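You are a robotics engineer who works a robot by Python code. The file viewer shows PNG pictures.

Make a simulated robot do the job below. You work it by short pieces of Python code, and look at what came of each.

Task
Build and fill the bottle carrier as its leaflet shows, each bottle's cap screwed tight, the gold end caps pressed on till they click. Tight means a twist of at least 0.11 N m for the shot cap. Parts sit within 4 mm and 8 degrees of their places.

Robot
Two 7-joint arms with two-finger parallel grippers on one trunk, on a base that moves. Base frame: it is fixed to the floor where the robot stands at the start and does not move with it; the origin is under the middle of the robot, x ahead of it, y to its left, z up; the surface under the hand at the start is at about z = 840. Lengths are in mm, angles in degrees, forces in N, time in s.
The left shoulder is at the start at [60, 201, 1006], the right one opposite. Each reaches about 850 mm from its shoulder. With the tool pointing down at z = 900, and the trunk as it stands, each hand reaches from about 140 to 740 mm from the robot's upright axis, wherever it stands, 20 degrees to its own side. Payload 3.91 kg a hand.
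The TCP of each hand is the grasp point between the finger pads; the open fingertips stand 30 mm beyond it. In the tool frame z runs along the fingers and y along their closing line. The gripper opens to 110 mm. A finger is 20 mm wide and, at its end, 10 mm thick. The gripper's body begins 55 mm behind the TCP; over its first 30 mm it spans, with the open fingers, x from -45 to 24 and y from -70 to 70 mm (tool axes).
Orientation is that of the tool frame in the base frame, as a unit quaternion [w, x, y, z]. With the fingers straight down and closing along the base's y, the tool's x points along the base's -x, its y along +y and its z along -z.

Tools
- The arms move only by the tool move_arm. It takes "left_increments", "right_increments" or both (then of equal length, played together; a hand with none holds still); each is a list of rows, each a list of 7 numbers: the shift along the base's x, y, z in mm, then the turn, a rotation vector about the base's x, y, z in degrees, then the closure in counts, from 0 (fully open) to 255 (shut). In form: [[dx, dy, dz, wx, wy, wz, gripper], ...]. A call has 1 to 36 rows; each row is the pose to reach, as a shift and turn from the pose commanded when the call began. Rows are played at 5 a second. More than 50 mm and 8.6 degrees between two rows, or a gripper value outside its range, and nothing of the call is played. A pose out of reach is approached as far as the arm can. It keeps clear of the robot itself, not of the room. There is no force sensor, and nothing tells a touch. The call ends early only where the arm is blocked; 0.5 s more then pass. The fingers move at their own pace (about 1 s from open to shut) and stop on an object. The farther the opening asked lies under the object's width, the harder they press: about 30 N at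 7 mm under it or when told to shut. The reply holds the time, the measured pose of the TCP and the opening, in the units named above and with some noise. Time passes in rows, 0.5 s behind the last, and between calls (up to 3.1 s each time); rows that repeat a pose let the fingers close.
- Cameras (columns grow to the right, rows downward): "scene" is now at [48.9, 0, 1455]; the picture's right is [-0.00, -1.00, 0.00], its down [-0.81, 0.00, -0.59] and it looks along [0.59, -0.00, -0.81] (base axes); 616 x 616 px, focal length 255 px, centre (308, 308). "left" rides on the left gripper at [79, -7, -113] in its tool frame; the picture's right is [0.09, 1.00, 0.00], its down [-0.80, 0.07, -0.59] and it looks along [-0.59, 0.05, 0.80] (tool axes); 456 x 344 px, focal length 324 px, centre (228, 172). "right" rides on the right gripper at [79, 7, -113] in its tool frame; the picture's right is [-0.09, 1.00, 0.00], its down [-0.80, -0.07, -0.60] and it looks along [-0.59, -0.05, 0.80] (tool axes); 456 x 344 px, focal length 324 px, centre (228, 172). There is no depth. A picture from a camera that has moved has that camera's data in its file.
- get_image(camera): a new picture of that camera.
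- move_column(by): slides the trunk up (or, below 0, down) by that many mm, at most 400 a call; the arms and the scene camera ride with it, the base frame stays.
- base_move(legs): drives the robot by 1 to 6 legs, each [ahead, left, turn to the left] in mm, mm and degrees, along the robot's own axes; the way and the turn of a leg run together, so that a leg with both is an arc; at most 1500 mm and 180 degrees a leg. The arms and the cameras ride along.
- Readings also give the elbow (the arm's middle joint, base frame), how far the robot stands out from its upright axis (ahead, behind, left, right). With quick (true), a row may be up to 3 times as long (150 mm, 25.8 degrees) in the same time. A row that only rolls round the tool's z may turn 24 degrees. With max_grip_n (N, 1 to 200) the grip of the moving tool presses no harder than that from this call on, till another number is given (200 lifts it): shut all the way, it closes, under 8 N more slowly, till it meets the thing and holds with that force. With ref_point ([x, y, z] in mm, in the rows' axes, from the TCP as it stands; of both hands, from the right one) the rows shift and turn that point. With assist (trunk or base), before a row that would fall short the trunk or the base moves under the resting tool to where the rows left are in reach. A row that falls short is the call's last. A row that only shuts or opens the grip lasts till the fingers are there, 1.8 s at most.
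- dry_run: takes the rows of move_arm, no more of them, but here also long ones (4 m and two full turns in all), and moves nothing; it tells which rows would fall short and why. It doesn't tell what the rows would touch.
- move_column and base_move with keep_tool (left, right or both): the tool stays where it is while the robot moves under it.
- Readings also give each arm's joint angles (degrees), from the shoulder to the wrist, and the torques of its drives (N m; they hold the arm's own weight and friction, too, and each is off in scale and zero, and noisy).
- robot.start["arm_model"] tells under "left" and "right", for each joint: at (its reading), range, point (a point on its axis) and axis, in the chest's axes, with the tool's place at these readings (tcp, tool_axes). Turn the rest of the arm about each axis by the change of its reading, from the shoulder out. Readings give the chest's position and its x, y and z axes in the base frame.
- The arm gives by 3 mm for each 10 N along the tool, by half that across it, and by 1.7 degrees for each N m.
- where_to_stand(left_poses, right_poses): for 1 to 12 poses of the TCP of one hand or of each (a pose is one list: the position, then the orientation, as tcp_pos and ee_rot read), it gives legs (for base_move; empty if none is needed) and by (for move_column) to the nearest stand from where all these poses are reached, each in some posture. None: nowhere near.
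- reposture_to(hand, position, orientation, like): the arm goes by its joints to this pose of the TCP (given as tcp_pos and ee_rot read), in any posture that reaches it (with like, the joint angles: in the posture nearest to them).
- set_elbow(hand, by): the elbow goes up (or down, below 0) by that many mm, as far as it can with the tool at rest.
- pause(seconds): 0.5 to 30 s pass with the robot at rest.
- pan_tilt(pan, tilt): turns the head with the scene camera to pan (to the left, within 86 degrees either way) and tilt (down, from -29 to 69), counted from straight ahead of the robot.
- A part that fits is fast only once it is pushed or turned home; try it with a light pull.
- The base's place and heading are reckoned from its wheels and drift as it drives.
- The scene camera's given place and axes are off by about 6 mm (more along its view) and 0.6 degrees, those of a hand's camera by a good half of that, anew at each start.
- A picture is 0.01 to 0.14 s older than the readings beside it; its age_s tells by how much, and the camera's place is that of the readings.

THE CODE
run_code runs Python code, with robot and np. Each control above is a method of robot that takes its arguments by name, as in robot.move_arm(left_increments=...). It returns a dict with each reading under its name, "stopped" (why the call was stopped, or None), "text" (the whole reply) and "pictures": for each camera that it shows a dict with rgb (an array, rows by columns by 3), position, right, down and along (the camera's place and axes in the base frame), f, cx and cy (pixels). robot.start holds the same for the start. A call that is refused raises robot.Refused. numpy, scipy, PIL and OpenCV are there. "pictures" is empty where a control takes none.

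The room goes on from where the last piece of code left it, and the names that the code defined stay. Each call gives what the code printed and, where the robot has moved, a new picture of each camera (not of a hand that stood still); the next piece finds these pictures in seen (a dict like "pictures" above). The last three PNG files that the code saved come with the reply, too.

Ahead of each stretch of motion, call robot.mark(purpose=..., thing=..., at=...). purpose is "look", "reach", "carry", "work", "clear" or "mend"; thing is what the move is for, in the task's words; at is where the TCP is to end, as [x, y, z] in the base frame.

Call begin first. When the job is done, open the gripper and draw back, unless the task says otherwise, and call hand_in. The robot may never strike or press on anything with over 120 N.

Request:
begin()

```text
The code runs in /workdir/runs/start0.
time_s: 0.0
left_tcp_pos: [374.8, 241.4, 1172.2]
left_ee_rot: [0.0, 0.0, 1.0, -0.001]
left_finger_gap: 109.9
left_joint angles: [-12.1, 2.5, 4.2, 82.8, -19.7, 100.0, 13.7]
left_joint torques: [-2.68, -7.56, 1.75, -8.0, -0.03, 0.11, -0.01]
left_elbow: [73.9, 315.3, 1326.5]
right_tcp_pos: [412.0, -169.5, 1131.4]
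right_ee_rot: [-0.001, 0.0, 1.0, 0.0]
right_finger_gap: 110.2
right_joint angles: [-13.4, 11.8, 10.9, 84.0, -20.5, 92.8, 24.7]
right_joint torques: [-3.05, -6.68, 2.19, -6.23, 0.03, 0.09, 0.0]
right_elbow: [126.6, -299.9, 1320.3]
trunk travel left (down, up): [-450.0, 140.0]
robot x, y, heading: [3.4, 2.3, 0.4]
stands out: [462.0, 287.0, 384.0, 374.0]
chest position: [1.5, 0.4, 1005.5]
chest axes: [[1.0, 0.0, -0.0013], [0.0, 1.0, -0.0001], [0.0013, 0.0001, 1.0]]
head pan, tilt: [-0.2, 53.6]
at 0 s; pictures: scene, right, left
```

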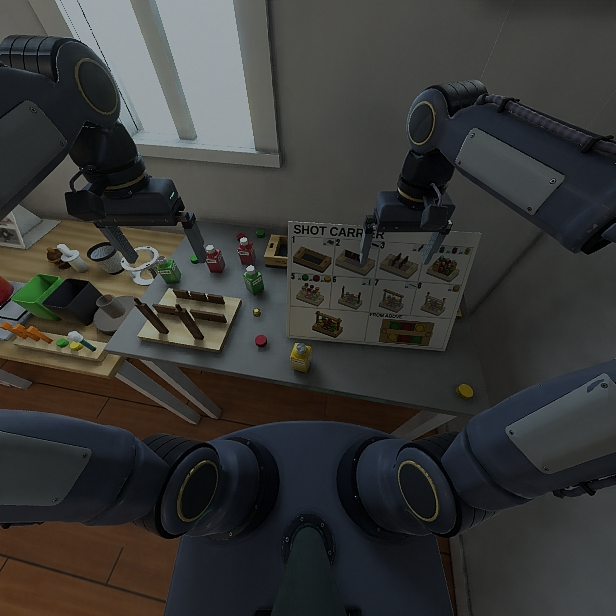

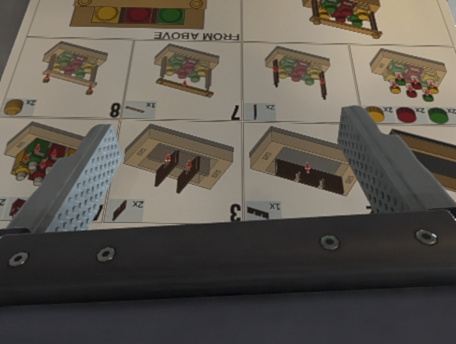

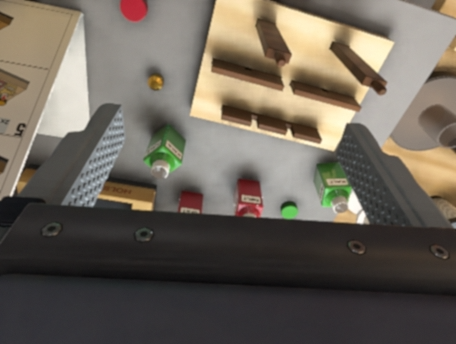

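```python
from PIL import Image
import os, json
print(os.getcwd())
print(robot.start.keys())
print(robot.start['text'])
print(robot.start['arm_model'])
P=robot.start['pictures']
for k,v in P.items():
    print(k,{a:(b if a!='rgb' else b.shape) for a,b in v.items()})
def crop(p,box,s,name):
    im=Image.fromarray(p['rgb']).crop(box)
    im=im.resize((int(im.width*s),int(im.height*s)),Image.LANCZOS)
    im.save(name)
crop(P['scene'],(270,200,500,420),5,'a.png')
crop(P['scene'],(90,200,330,400),5,'b.png')
im=Image.fromarray(P['right']['rgb']).rotate(180).resize((456*3,344*3),Image.LANCZOS); im.save('c.png')
```

```text
/workdir/runs/start0
dict_keys(['stopped', 'text', 'time_s', 'left_tcp_pos', 'left_ee_rot', 'left_finger_gap', 'left_joint angles', 'left_joint torques', 'left_elbow', 'right_tcp_pos', 'right_ee_rot', 'right_finger_gap', 'right_joint angles', 'right_joint torques', 'right_elbow', 'trunk travel left (down, up)', 'robot x, y, heading', 'stands out', 'chest position', 'chest axes', 'head pan, tilt', 'pictures', 'arm_model'])
time_s: 0.0
left_tcp_pos: [374.8, 241.4, 1172.2]
left_ee_rot: [0.0, 0.0, 1.0, -0.001]
left_finger_gap: 109.9
left_joint angles: [-12.1, 2.5, 4.2, 82.8, -19.7, 100.0, 13.7]
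left_joint torques: [-2.68, -7.56, 1.75, -8.0, -0.03, 0.11, -0.01]
left_elbow: [73.9, 315.3, 1326.5]
right_tcp_pos: [412.0, -169.5, 1131.4]
right_ee_rot: [-0.001, 0.0, 1.0, 0.0]
right_finger_gap: 110.2
right_joint angles: [-13.4, 11.8, 10.9, 84.0, -20.5, 92.8, 24.7]
right_joint torques: [-3.05, -6.68, 2.19, -6.23, 0.03, 0.09, 0.0]
right_elbow: [126.6, -299.9, 1320.3]
trunk travel left (down, up): [-450.0, 140.0]
robot x, y, heading: [3.4, 2.3, 0.4]
stands out: [462.0, 287.0, 384.0, 374.0]
chest position: [1.5, 0.4, 1005.5]
chest axes: [[1.0, 0.0, -0.0013], [0.0, 1.0, -0.0001], [0.0013, 0.0001, 1.0]]
head pan, tilt: [-0.2, 53.6]
{'left': {'at': [-12.08, 2.49, 4.17, 82.78, -19.72, 99.95, 13.71], 'range': [[-129.0, 129.0], [-84.0, 118.0], [-147.0, 147.0], [2.0, 152.0], [-164.0, 164.0], [-115.0, 115.0], [-172.0, 172.0]], 'point': [[58.9, 146.1, -150.9], [58.7, 201.3, 0.3], [62.9, 235.1, 95.8], [72.6, 314.1, 318.6], [168.1, 290.8, 336.0], [371.1, 241.3, 373.0], [371.2, 241.3, 303.0]], 'axis': [[-0.0012, 0.3428, 0.9394], [0.2098, 0.9186, -0.3349], [-0.0412, -0.3339, -0.9417], [0.2802, 0.9008, -0.3317], [-0.9567, 0.2334, -0.1742], [0.2369, 0.9715, 0.0006], [-0.0016, -0.0002, 1.0]], 'slides': [False, False, False, False, False, False, False], 'tcp': [371.4, 241.3, 168.0], 'tool_axes': [[-1.0, 0.0, -0.0016], [0.0, 1.0, 0.0002], [0.0016, 0.0002, -1.0]]}, 'right': {'at': [-13.37, 11.82, 10.9, 83.97, -20.47, 92.79, 24.74], 'range': [[-129.0, 129.0], [-84.0, 118.0], [-147.0, 147.0], [2.0, 152.0], [-164.0, 164.0], [-115.0, 115.0], [-172.0, 172.0]], 'point': [[58.9, -146.3, -150.9], [58.7, -201.5, 0.3], [78.8, -231.1, 95.2], [125.6, -300.0, 316.6], [216.2, -258.3, 321.6], [408.7, -169.7, 332.3], [408.8, -169.7, 262.3]], 'axis': [[0.0012, 0.343, -0.9393], [-0.2317, 0.9139, 0.3334], [0.198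, -0.2913, 0.9359], [-0.4077, 0.8438, 0.3489], [0.9073, 0.4175, 0.0503], [-0.4181, 0.9084, -0.0004], [0.0016, 0.0003, -1.0]], 'slides': [False, False, False, False, False, False, False], 'tcp': [409.0, -169.7, 127.3], 'tool_axes': [[-1.0, 0.0005, -0.0016], [0.0005, 1.0, 0.0003], [0.0016, 0.0003, -1.0]]}}
scene {'position': array([  48.9,    0. , 1455. ]), 'right': array([-3.e-03, -1.e+00,  1.e-04]), 'down': array([-0.8059,  0.0024, -0.5921]), 'along': array([ 0.5921, -0.0019, -0.8059]), 'f': 255.4, 'cx': 308.0, 'cy': 308.0, 'age_s': 0.035, 'rgb': (616, 616, 3)}
right {'position': array([ 333.5, -162.3, 1244.5]), 'right': array([ 9.110e-02,  9.959e-01, -3.000e-04]), 'down': array([ 0.8019, -0.0732,  0.5929]), 'along': array([ 0.5905, -0.0543, -0.8053]), 'f': 323.9, 'cx': 228.0, 'cy': 172.0, 'age_s': 0.043, 'rgb': (344, 456, 3)}
left {'position': array([ 295.7,  233.6, 1284.1]), 'right': array([-8.93e-02,  9.96e-01,  5.00e-04]), 'down': array([0.8015, 0.0715, 0.5936]), 'along': array([ 0.5912,  0.0534, -0.8047]), 'f': 323.9, 'cx': 228.0, 'cy': 172.0, 'age_s': 0.03, 'rgb': (344, 456, 3)}
at 0 s; pictures: a.png, b.png, c.png
```

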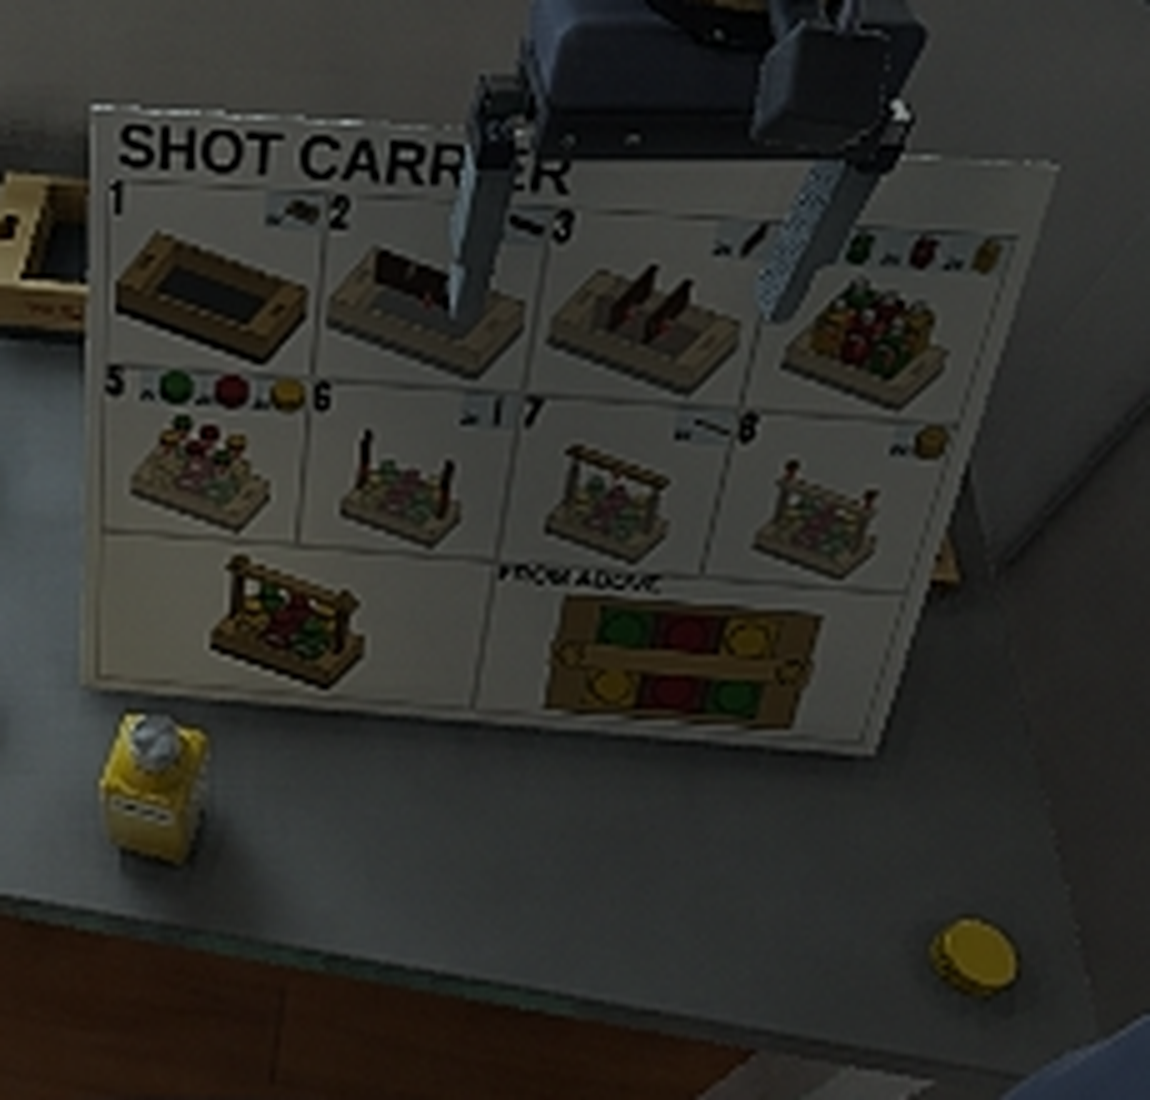

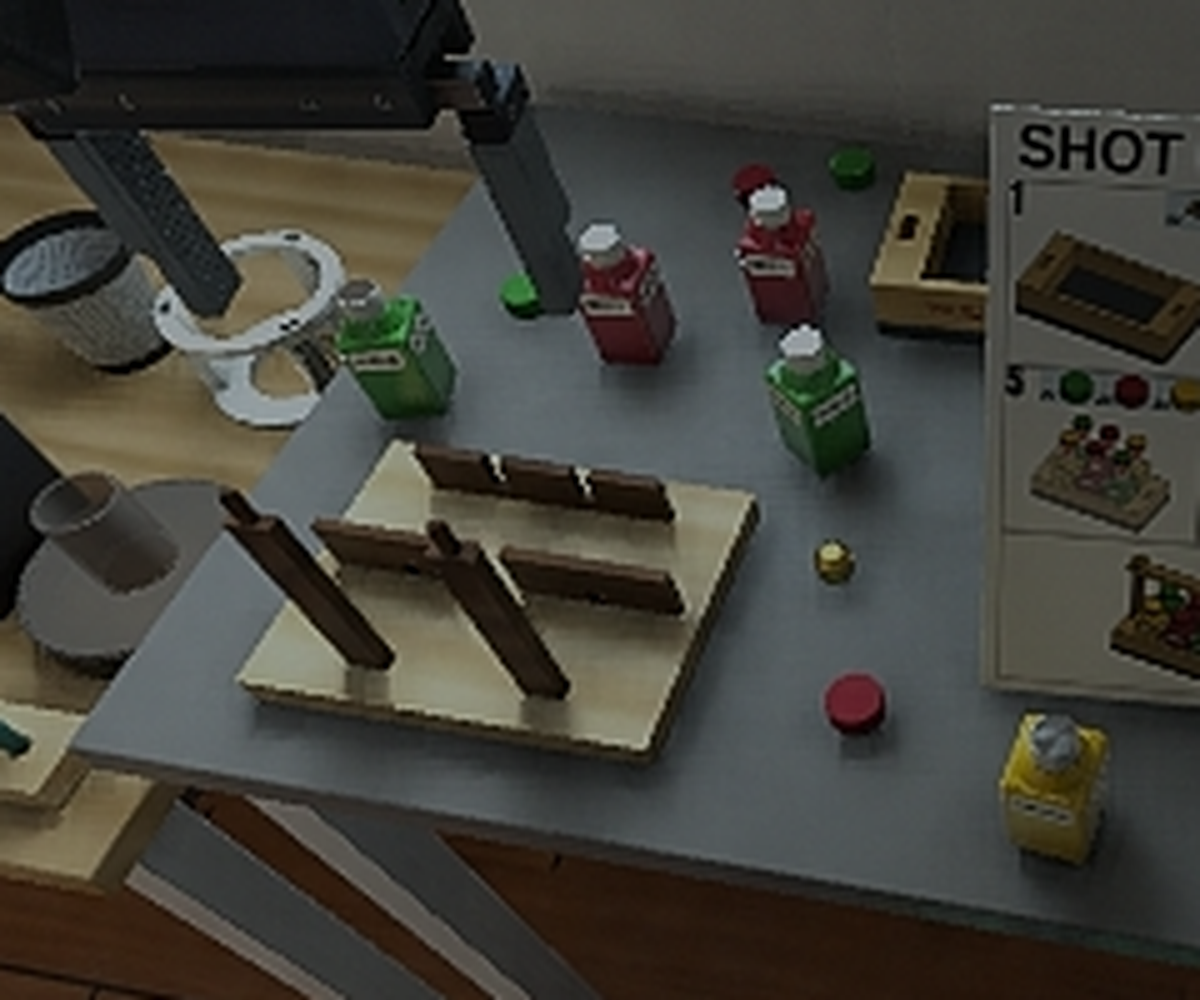

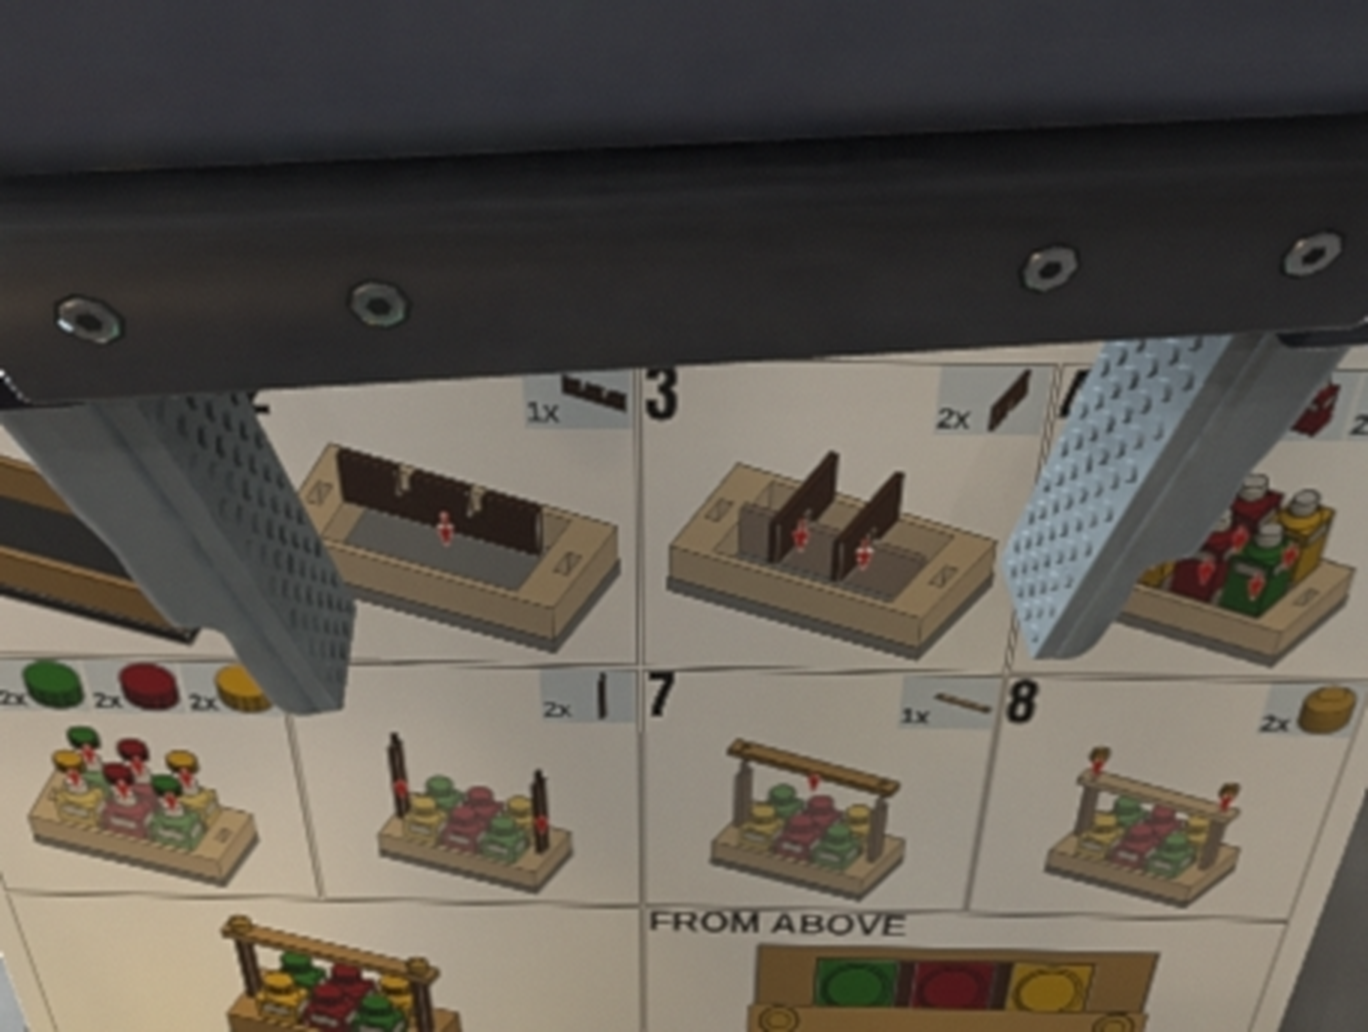

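```python
import cv2
from scipy.spatial.transform import Rotation as Rot
def grab(cam,n=6):
    acc=[];ps=[]
    for i in range(n):
        r=robot.get_image(camera=cam); p=r['pictures'][cam]; acc.append(p['rgb'].astype(np.float32)); ps.append(p)
    q=dict(p); q['rgbf']=np.mean(acc,0); q['rgb']=np.clip(q['rgbf']+.5,0,255).astype(np.uint8)
    for k in ('position','right','down','along'):
        q[k]=np.mean([x[k] for x in ps],0)
    return q
def ray(p,u,v):
    d=p['along']+p['right']*(u-p['cx'])/p['f']+p['down']*(v-p['cy'])/p['f']
    return d/np.linalg.norm(d)
def onz(p,u,v,z):
    d=ray(p,u,v); return p['position']+d*(z-p['position'][2])/d[2]
def proj(p,X):
    X=np.asarray(X,float)-p['position']; 
    M=np.linalg.inv(np.array([p['right'],p['down'],p['along']]).T)
    c=X@M.T
    return np.stack([p['cx']+p['f']*c[...,0]/c[...,2],p['cy']+p['f']*c[...,1]/c[...,2]],-1)
def tri(obs):
    A=np.zeros((3,3));b=np.zeros(3)
    for p,u,v in obs:
        d=ray(p,u,v);M=np.eye(3)-np.outer(d,d);A+=M;b+=M@p['position']
    X=np.linalg.solve(A,b)
    return X,[np.round(proj(p,X)-[u,v],1).tolist() for p,u,v in obs]
from PIL import ImageDraw
def crop(p,box,s,name,gamma=0.7,grid=True,pts=None,step=None):
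    a=p.get('rgbf',p['rgb']).astype(np.float32)
    a=np.clip(255*(a/255)**gamma,0,255).astype(np.uint8)
    im=Image.fromarray(a).crop(box)
    im=im.resize((int(im.width*s),int(im.height*s)),Image.BICUBIC)
    d=ImageDraw.Draw(im)
    if grid:
        st=step or (10 if s>=5 else 20)
        for u in range((box[0]//st+1)*st,box[2],st):
            x=(u-box[0])*s; d.line([(x,0),(x,8)],fill=(255,255,0)); d.text((x+2,8),str(u),fill=(255,255,0))
        for v in range((box[1]//st+1)*st,box[3],st):
            y=(v-box[1])*s; d.line([(0,y),(8,y)],fill=(255,255,0)); d.text((10,y-5),str(v),fill=(255,255,0))
    if pts is not None:
        for u,v in pts:
            x=(u-box[0])*s;y=(v-box[1])*s
            d.line([(x-5,y),(x+5,y)],fill=(0,255,255));d.line([(x,y-5),(x,y+5)],fill=(0,255,255))
    im.save(name)
S0=grab('scene',10);L0=grab('left',8);R0=grab('right',8)
r=robot.get_image(camera='scene');print(r['text'])
crop(S0,(0,0,616,616),2,'a.png',0.6,step=40)
crop(L0,(0,0,456,240),3,'b.png',0.9)
crop(S0,(280,210,500,370),6,'c.png',0.6)
for n,(u,v) in dict(tabFL=(105,350),tabFR=(488,418),tabBL=(195,220),leafBL=(287,338),leafBR=(445,351),baseFL=(266,266),baseBL=(272,240),ycap=(465,392),ybot=(300,368),rcap=(261,342),gold=(257,313)).items():
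    print(n,onz(S0,u,v,840).round())
```

```text
taken
tabFL [363. 540. 840.]
tabFR [ 190. -409.  840.]
tabBL [939. 449. 840.]
leafBL [399.  57. 840.]
leafBR [ 358. -365.  840.]
baseFL [678. 141. 840.]
baseBL [815. 131. 840.]
ycap [ 249. -379.  840.]
ybot [311.  20. 840.]
rcap [386. 127. 840.]
gold [483. 149. 840.]
at 0 s; pictures: a.png, b.png, c.png
```

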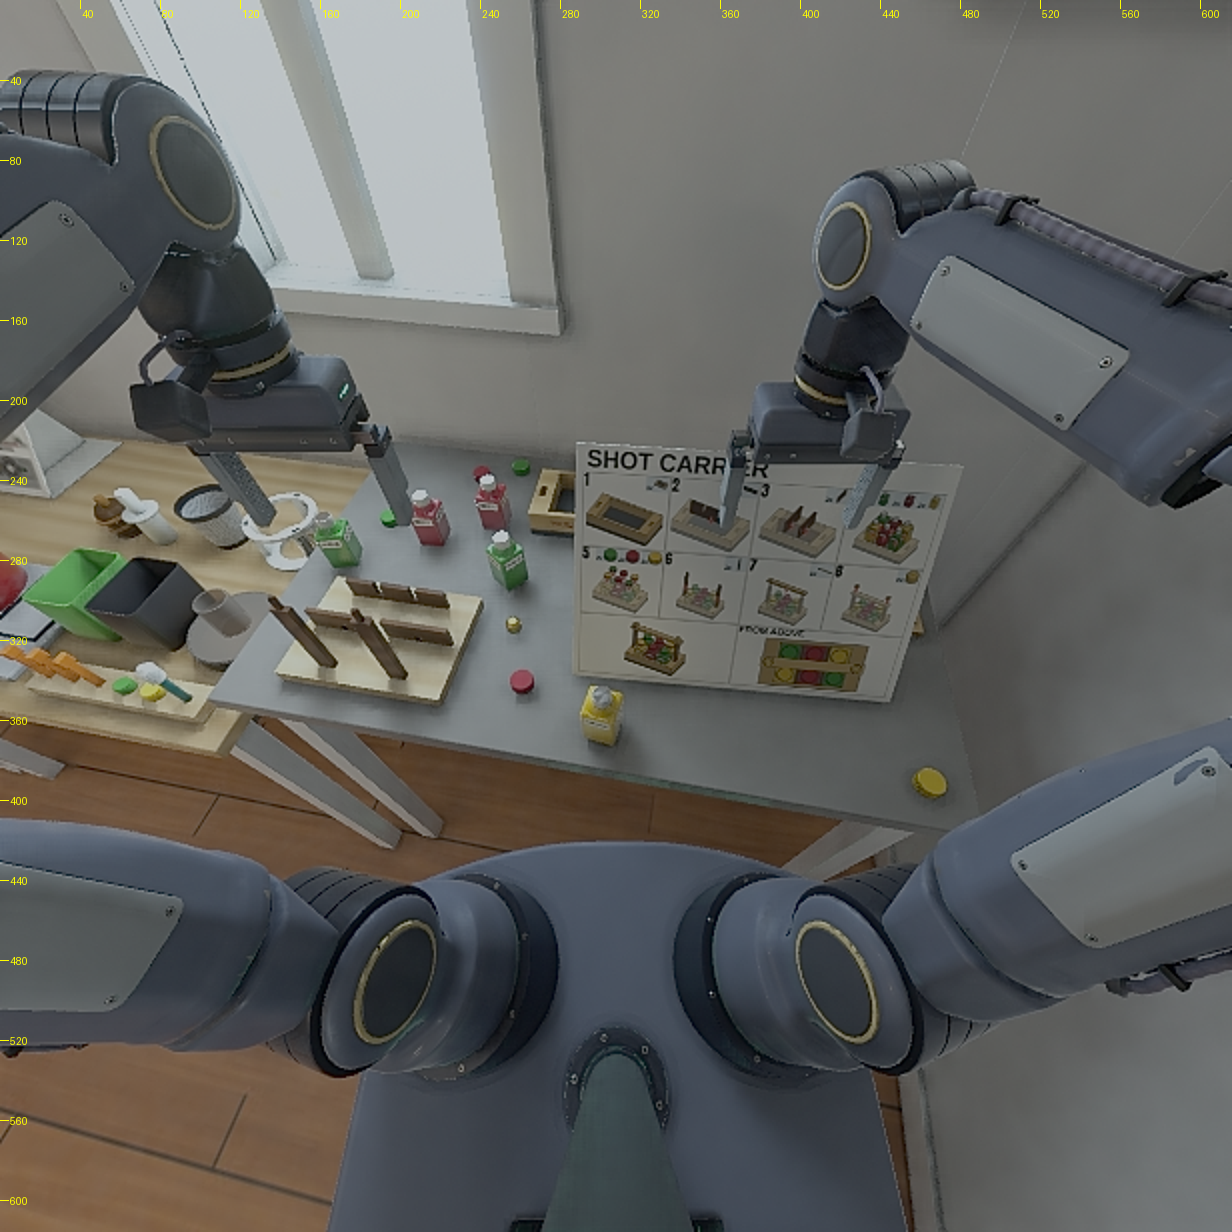

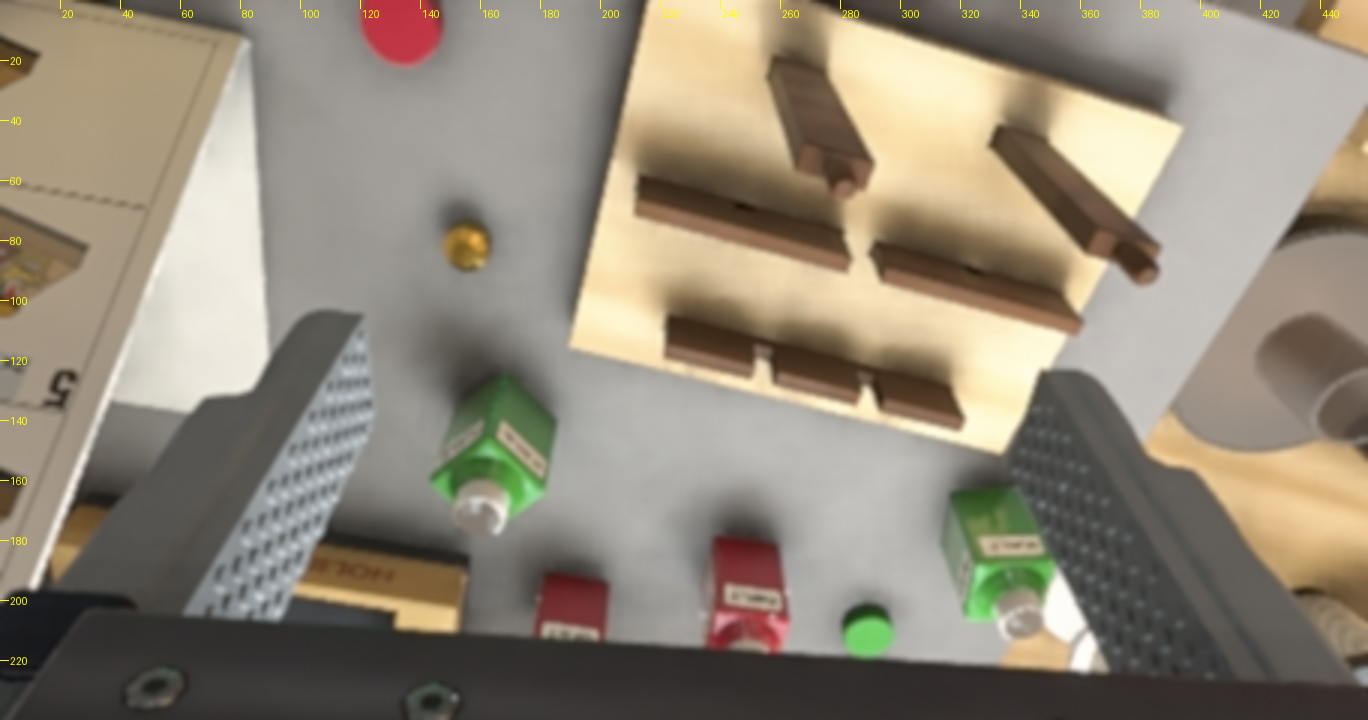

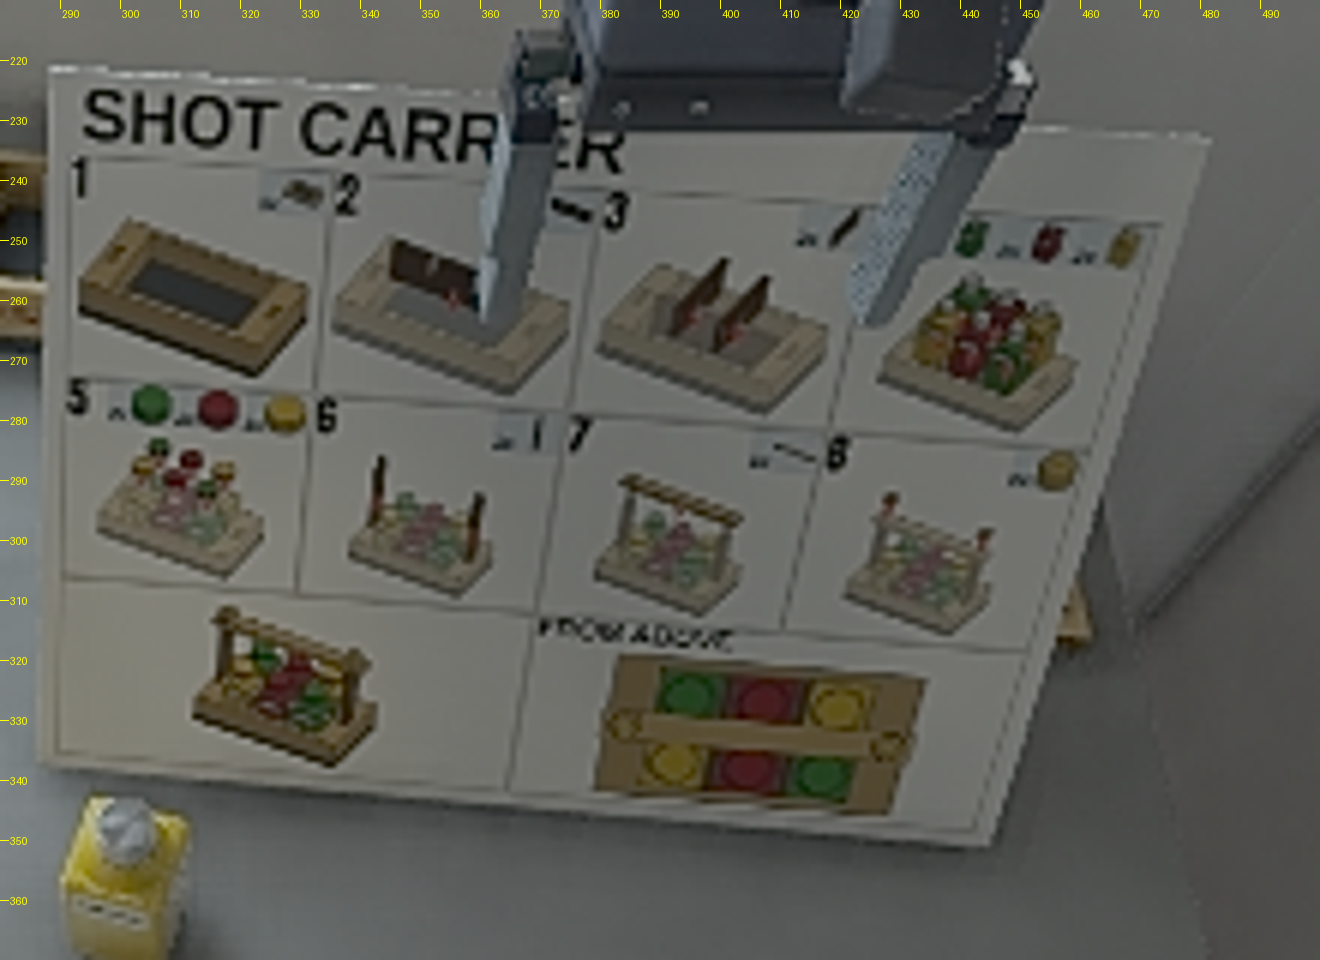

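```python
crop(S0,(130,220,300,360),8,'a.png',0.6)
crop(S0,(200,220,300,290),12,'b.png',0.6,step=5)
Q=[0,0,1,0]
for name,l,r_ in [('carrierL',[[740,100,900]+Q,[740,-60,900]+Q],None),('carrierR',None,[[740,100,900]+Q,[740,-60,900]+Q]),('farcap',[[850,190,875]+Q],None),('high',[[740,100,1050]+Q,[720,-100,1050]+Q],None)]:
    kw={}
    if l: kw['left_poses']=l
    if r_: kw['right_poses']=r_
    try:
        x=robot.where_to_stand(**kw); print(name,x['text'])
    except Exception as e: print(name,e)
```

```text
carrierL legs: [[225.0, 0.0, 0.0], [0.0, 0.0, -30.0]]
by: -200.0
carrierR legs: [[225.0, 150.0, 0.0], [0.0, 0.0, 15.0]]
by: -200.0
farcap legs: [[225.0, 75.0, 0.0], [0.0, 0.0, -60.0]]
by: -200.0
high legs: [[0.0, 0.0, -60.0]]
by: 100.0
at 0 s; pictures: scene, a.png, b.png
```

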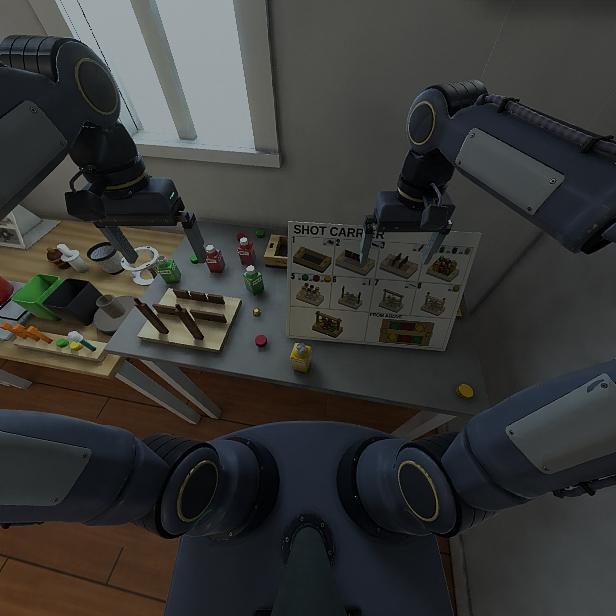

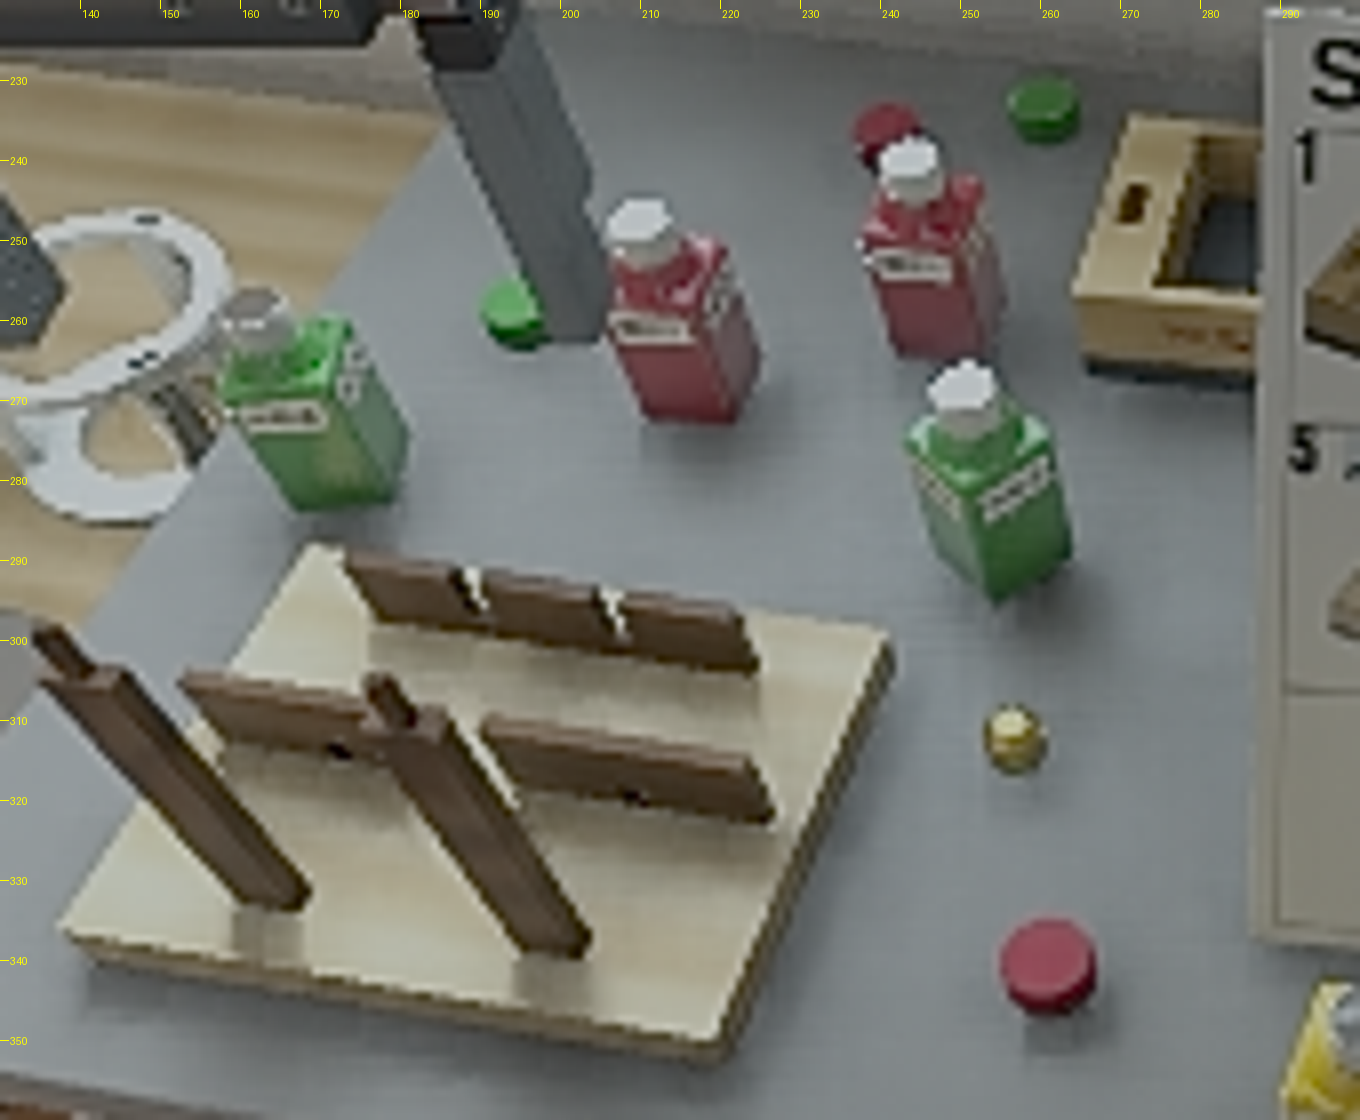

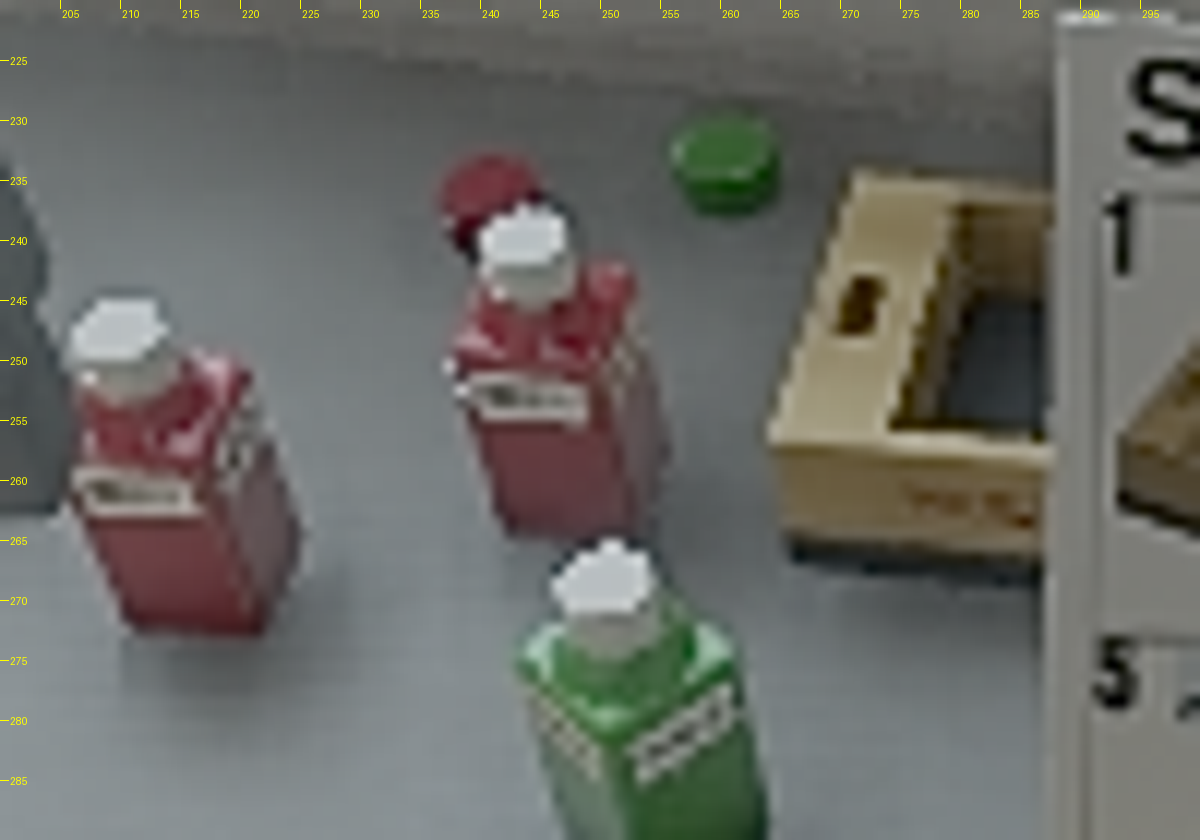

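```python
def wts(l=None,r_=None):
    kw={}
    if l: kw['left_poses']=l
    if r_: kw['right_poses']=r_
    try: return robot.where_to_stand(**kw)['text'].replace('\n',' ')
    except Exception as e: return str(e)
for p in [[1500,200,1100],[1100,200,1100],[900,200,1000],[800,200,900],[760,200,900],[720,200,900],[740,100,900],[740,0,900],[740,-60,900],[740,-60,950],[740,-60,1000],[830,170,880],[830,170,950],[700,-300,900]]:
    print(p,'L',wts([p+Q]),'| R',wts(None,[p+Q]))
for n,(u,v,z) in dict(gcapfar=(260.3,232.8,855),rcapfar=(240.7,236,855),gcap=(194,258,855),rcap=(261,340,855),baseTL=(264,256.7,880),baseTBL=(271,234.2,880),baseFL=(266,266.5,840),tabBL=(195,220,840),tabBack=(260,229,840),handle=(461,316,845)).items():
    X=onz(S0,u,v,z);print(n,X.round(),'u',round(X[0]*.984-X[1]*.179),'w',round(X[0]*.179+X[1]*.984))
tq=[robot.get_image(camera='left') for i in range(2)]
print(tq[0].keys())
```

```text
[1500, 200, 1100] L legs: None by: None | R legs: None by: None
[1100, 200, 1100] L legs: [[1200.0, -450.0, 0.0], [0.0, 0.0, 60.0]] by: 100.0 | R legs: None by: None
[900, 200, 1000] L legs: [[225.0, 150.0, 0.0], [0.0, 0.0, -60.0]] by: -200.0 | R legs: None by: None
[800, 200, 900] L legs: [[225.0, 0.0, 0.0], [0.0, 0.0, -30.0]] by: -200.0 | R legs: [[225.0, 150.0, 0.0], [0.0, 0.0, 60.0]] by: -200.0
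[760, 200, 900] L legs: [[225.0, 0.0, 0.0], [0.0, 0.0, -15.0]] by: -200.0 | R legs: [[225.0, 150.0, 0.0], [0.0, 0.0, 30.0]] by: -200.0
[720, 200, 900] L legs: [[75.0, 75.0, 0.0], [0.0, 0.0, -30.0]] by: 100.0 | R legs: [[225.0, 150.0, 0.0], [0.0, 0.0, 30.0]] by: -200.0
[740, 100, 900] L legs: [[75.0, 75.0, 0.0], [0.0, 0.0, -30.0]] by: 100.0 | R legs: [[225.0, 150.0, 0.0], [0.0, 0.0, 15.0]] by: -200.0
[740, 0, 900] L legs: [[225.0, 0.0, 0.0], [0.0, 0.0, -30.0]] by: -200.0 | R legs: [[225.0, 75.0, 0.0], [0.0, 0.0, 15.0]] by: -200.0
[740, -60, 900] L legs: [[225.0, 0.0, 0.0], [0.0, 0.0, -30.0]] by: -200.0 | R legs: [[225.0, 0.0, 0.0], [0.0, 0.0, 15.0]] by: -200.0
[740, -60, 950] L legs: [[0.0, -75.0, 0.0], [0.0, 0.0, -60.0]] by: 100.0 | R legs: [[225.0, 0.0, 0.0], [0.0, 0.0, 30.0]] by: -200.0
[740, -60, 1000] L legs: [[225.0, 0.0, 0.0], [0.0, 0.0, -60.0]] by: -200.0 | R legs: [[75.0, -75.0, 0.0], [0.0, 0.0, 30.0]] by: 100.0
[830, 170, 880] L legs: [[225.0, 0.0, 0.0], [0.0, 0.0, -30.0]] by: -200.0 | R legs: [[225.0, 150.0, 0.0], [0.0, 0.0, 60.0]] by: -200.0
[830, 170, 950] L legs: [[225.0, 75.0, 0.0], [0.0, 0.0, -60.0]] by: -200.0 | R legs: [[225.0, 150.0, 0.0], [0.0, 0.0, 60.0]] by: -200.0
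[700, -300, 900] L legs: [[0.0, -75.0, 0.0], [0.0, 0.0, -90.0]] by: 100.0 | R legs: [[75.0, -75.0, 0.0], [0.0, 0.0, 15.0]] by: 100.0
gcapfar [837. 175. 855.] u 793 w 322
rcapfar [819. 245. 855.] u 762 w 388
gcap [702. 386. 855.] u 622 w 506
rcap [384. 124. 855.] u 356 w 191
baseTL [680. 142. 880.] u 644 w 262
baseTBL [797. 129. 880.] u 761 w 269
baseFL [676. 141. 840.] u 640 w 259
tabBL [939. 449. 840.] u 843 w 610
tabBack [880. 183. 840.] u 833 w 338
handle [ 467. -445.  845.] u 539 w -354
dict_keys(['stopped', 'text', 'taken', 'pictures'])
at 0 s; pictures: scene
```

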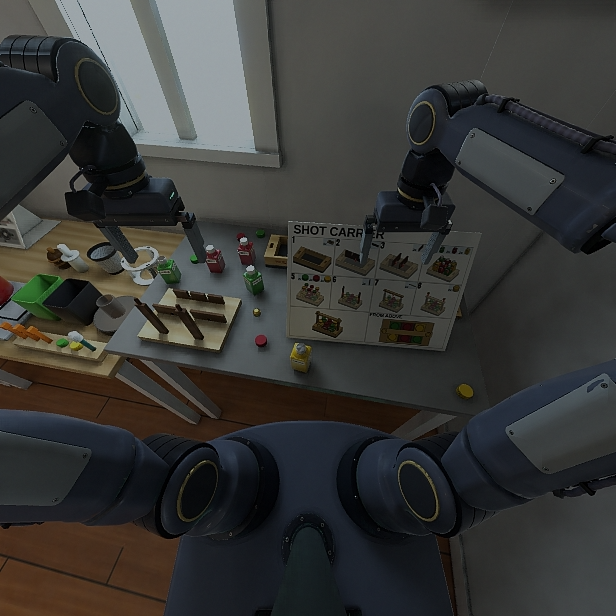

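```python
for cam in ('left','right','scene'):
    ps=[robot.get_image(camera=cam)['pictures'][cam] for i in range(6)]
    print(cam,np.array([p['position'] for p in ps]).round(2).tolist(), np.array([p['along'] for p in ps]).std(0))
print(robot.get_image(camera='left')['taken'])
AM=robot.start['arm_model']
def fk(hand,q):
    m=AM[hand]; R=np.eye(3); t=np.zeros(3); pts=[]
    for i in range(7):
        a=np.array(m['axis'][i]);a/=np.linalg.norm(a);p=np.array(m['point'][i])
        pts.append(R@p+t)
        Ri=Rot.from_rotvec(a*np.radians(q[i]-m['at'][i])).as_matrix()
        t=t+R@(p-Ri@p); R=R@Ri
    return R@np.array(m['tcp'])+t, R@np.array(m['tool_axes']).T, np.array(pts)
for h in ('left','right'):
    print(fk(h,AM[h]['at'])[:2]); 
    print(fk(h,[0,0,0,0,0,0,0]))
for tgt in [(690,201,900),(700,201,900),(710,201,900),(300,201,870),(240,201,870)]:
    d=np.array(tgt)-robot.start['left_tcp_pos']
    x=robot.dry_run(left_increments=[list(d)+[0,0,0,0]]); print(tgt,x['text'])
```

```text
left [[295.7, 233.6, 1284.1], [295.7, 233.6, 1284.1], [295.7, 233.6, 1284.1], [295.7, 233.6, 1284.1], [295.7, 233.6, 1284.1], [295.7, 233.6, 1284.1]] [1.11022302e-16 0.00000000e+00 1.11022302e-16]
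right [[333.5, -162.3, 1244.5], [333.5, -162.3, 1244.5], [333.5, -162.3, 1244.5], [333.5, -162.3, 1244.5], [333.5, -162.3, 1244.5], [333.5, -162.3, 1244.5]] [0.0000000e+00 6.9388939e-18 0.0000000e+00]
scene [[48.9, 0.0, 1455.0], [48.9, 0.0, 1455.0], [48.9, 0.0, 1455.0], [48.9, 0.0, 1455.0], [48.9, 0.0, 1455.0], [48.9, 0.0, 1455.0]] [0. 0. 0.]

(array([371.4, 241.3, 168. ]), array([[-1.0e+00,  0.0e+00,  1.6e-03],
       [ 0.0e+00,  1.0e+00,  2.0e-04],
       [-1.6e-03,  2.0e-04, -1.0e+00]]))
(array([ 57.63969975, 494.3077878 , 803.53594001]), array([[ 1.00000051e+00,  3.43340327e-04, -1.19451876e-03],
       [ 8.66507649e-05,  9.39406356e-01,  3.42806113e-01],
       [ 1.23994733e-03, -3.42805513e-01,  9.39406803e-01]]), array([[ 5.89000000e+01,  1.46100000e+02, -1.50900000e+02],
       [ 5.86952293e+01,  2.01298163e+02,  3.00664237e-01],
       [ 5.86007544e+01,  2.36001937e+02,  9.55685454e+01],
       [ 5.82541694e+01,  3.17083164e+02,  3.17831103e+02],
       [ 5.81335402e+01,  3.51302946e+02,  4.11612188e+02],
       [ 5.78602510e+01,  4.24073363e+02,  6.10942672e+02],
       [ 5.77849691e+01,  4.48054336e+02,  6.76706775e+02]]))
(array([ 409. , -169.7,  127.3]), array([[-1.0e+00,  5.0e-04,  1.6e-03],
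       [ 5.0e-04,  1.0e+00,  3.0e-04],
       [-1.6e-03,  3.0e-04, -1.0e+00]]))
(array([  57.57946231, -494.89662585,  803.39560807]), array([[ 1.00000034e+00, -6.44758967e-04, -1.30782215e-03],
       [ 1.56523744e-04,  9.39326819e-01, -3.43023614e-01],
       [ 1.44961609e-03,  3.43023399e-01,  9.39327281e-01]]), array([[ 5.89000000e+01, -1.46300000e+02, -1.50900000e+02],
       [ 5.87030158e+01, -2.01498827e+02,  3.00432155e-01],
       [ 5.85753488e+01, -2.36349477e+02,  9.55453579e+01],
       [ 5.82374548e+01, -3.17473300e+02,  3.17748466e+02],
       [ 5.81268174e+01, -3.51737878e+02,  4.11547061e+02],
       [ 5.78118708e+01, -4.24525555e+02,  6.10852241e+02],
       [ 5.77400124e+01, -4.48550403e+02,  6.76600333e+02]]))
(690, 201, 900) every row is in reach
(700, 201, 900) every row is in reach
(710, 201, 900) left hand would fall short: row 1 (row 1: joint 4 at its end (1 is at the shoulder); short by 8.0 mm and 0.0 degrees; the last pose is in reach with the trunk moved by 50.0 mm; with assist the robot looks for a place from which the rows are in reach)
(300, 201, 870) every row is in reach
(240, 201, 870) every row is in reach
at 0 s; pictures: scene
```

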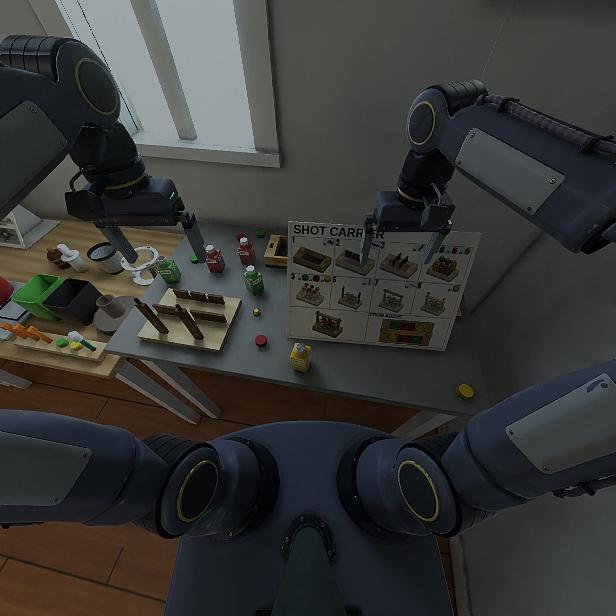

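```python
robot.mark(purpose="reach",thing="bottle carrier parts",at=[445,321,1297])
r=robot.move_column(by=125); print(r['text'])
S1=grab('scene',8);L1=grab('left',6);R1=grab('right',6)
for p in [[720,200,900],[740,100,900],[740,0,900],[740,-60,900],[830,170,880],[700,-300,900],[600,-300,900]]:
    print(p,'L',wts([p+Q]),'| R',wts(None,[p+Q]))
```

```text
time_s: 2.1
left_tcp_pos: [374.4, 242.1, 1297.3]
left_ee_rot: [-0.001, 0.0, 1.0, -0.001]
left_finger_gap: 109.9
left_joint angles: [-11.9, 2.6, 4.3, 82.6, -19.7, 100.1, 13.7]
left_joint torques: [-2.98, -7.41, 1.97, -8.37, -0.05, 0.2, 0.0]
left_elbow: [74.2, 314.8, 1446.5]
right_tcp_pos: [412.6, -168.7, 1255.8]
right_ee_rot: [-0.002, 0.0, 1.0, 0.0]
right_finger_gap: 110.2
right_joint angles: [-13.1, 11.9, 11.2, 83.9, -20.5, 92.8, 24.8]
right_joint torques: [-3.34, -7.23, 2.06, -6.64, 0.06, 0.21, 0.0]
right_elbow: [128.4, -299.9, 1446.3]
trunk travel left (down, up): [-575.0, 15.0]
robot x, y, heading: [3.4, 2.3, 0.4]
stands out: [463.0, 287.0, 384.0, 374.0]
chest position: [1.1, -1.1, 1130.3]
chest axes: [[1.0, 0.0, -0.0014], [0.0, 1.0, -0.0001], [0.0014, 0.0001, 1.0]]
head pan, tilt: [-0.2, 53.6]
[720, 200, 900] L legs: [[75.0, 75.0, 0.0], [0.0, 0.0, -30.0]] by: 0.0 | R legs: [[75.0, 225.0, 0.0], [0.0, 0.0, 30.0]] by: 0.0
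[740, 100, 900] L legs: [[75.0, 75.0, 0.0], [0.0, 0.0, -30.0]] by: 0.0 | R legs: [[75.0, 225.0, 0.0], [0.0, 0.0, 30.0]] by: 0.0
[740, 0, 900] L legs: [[225.0, 0.0, 0.0], [0.0, 0.0, -15.0]] by: -300.0 | R legs: [[75.0, 225.0, 0.0], [0.0, 0.0, 30.0]] by: 0.0
[740, -60, 900] L legs: [[225.0, 0.0, 0.0], [0.0, 0.0, -30.0]] by: -300.0 | R legs: [[75.0, -75.0, 0.0], [0.0, 0.0, 30.0]] by: 0.0
[830, 170, 880] L legs: [[225.0, 0.0, 0.0], [0.0, 0.0, -30.0]] by: -300.0 | R legs: [[225.0, 150.0, 0.0], [0.0, 0.0, 60.0]] by: -300.0
[700, -300, 900] L legs: [[0.0, -75.0, 0.0], [0.0, 0.0, -90.0]] by: 0.0 | R legs: [[75.0, -75.0, 0.0], [0.0, 0.0, 15.0]] by: 0.0
[600, -300, 900] L legs: [[0.0, 0.0, -60.0]] by: 0.0 | R legs: [[75.0, 0.0, 0.0]] by: 0.0
at 2 s; pictures: scene, right, left
```

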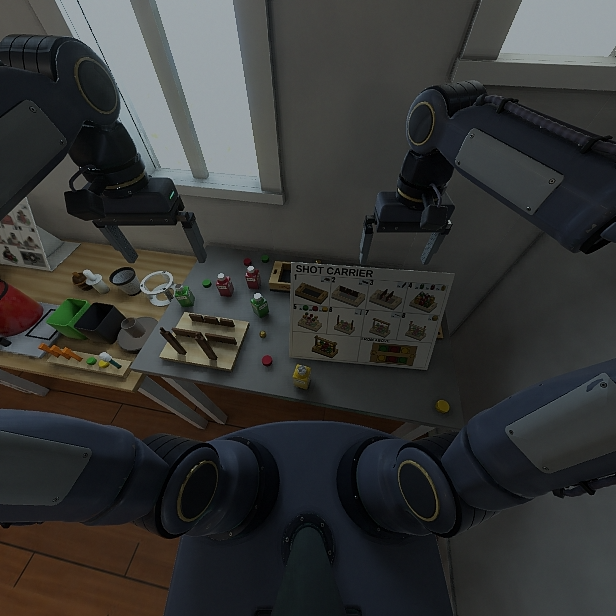

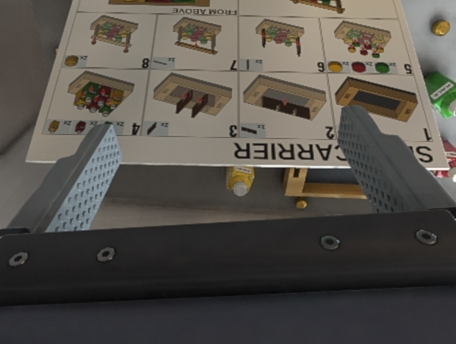

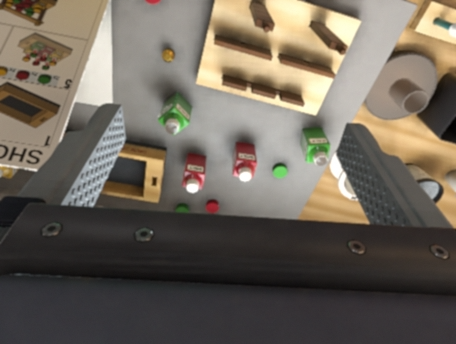

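```python
crop(R1,(200,140,456,230),5,'a.png',0.7)
crop(L1,(80,0,380,230),4.5,'b.png',0.9)
crop(S1,(280,255,470,380),7,'c.png',0.6)
def uw(X): return round(X[0]*.984-X[1]*.179),round(X[0]*.179+X[1]*.984)
for n,(u,v,z) in dict(ybot=(240,189,925),gold=(301,205,850),baseBR=(285,195,880)).items():
    X=onz(R1,u,v,z);print(n,X.round(),uw(X))
print(tri([(S0,288,221.3),(S1,291,262),(L1,40,171)]))
print(tri([(S0,482,233),(S1,455,272),(R1,26,163)]))
```

```text
ybot [ 697. -174.  925.] (717, -47)
gold [814. -49. 850.] (810, 98)
baseBR [757. -88. 880.] (760, 49)
(array([ 529.58622728,   42.31714767, 1119.46882598]), [[-0.2, -0.1], [-0.1, 1.2], [-1.0, 2.5]])
(array([ 490.15543057, -364.73755559, 1121.06668982]), [[0.8, -1.3], [0.0, 1.6], [1.8, 1.6]])
at 2 s; pictures: a.png, b.png, c.png
```

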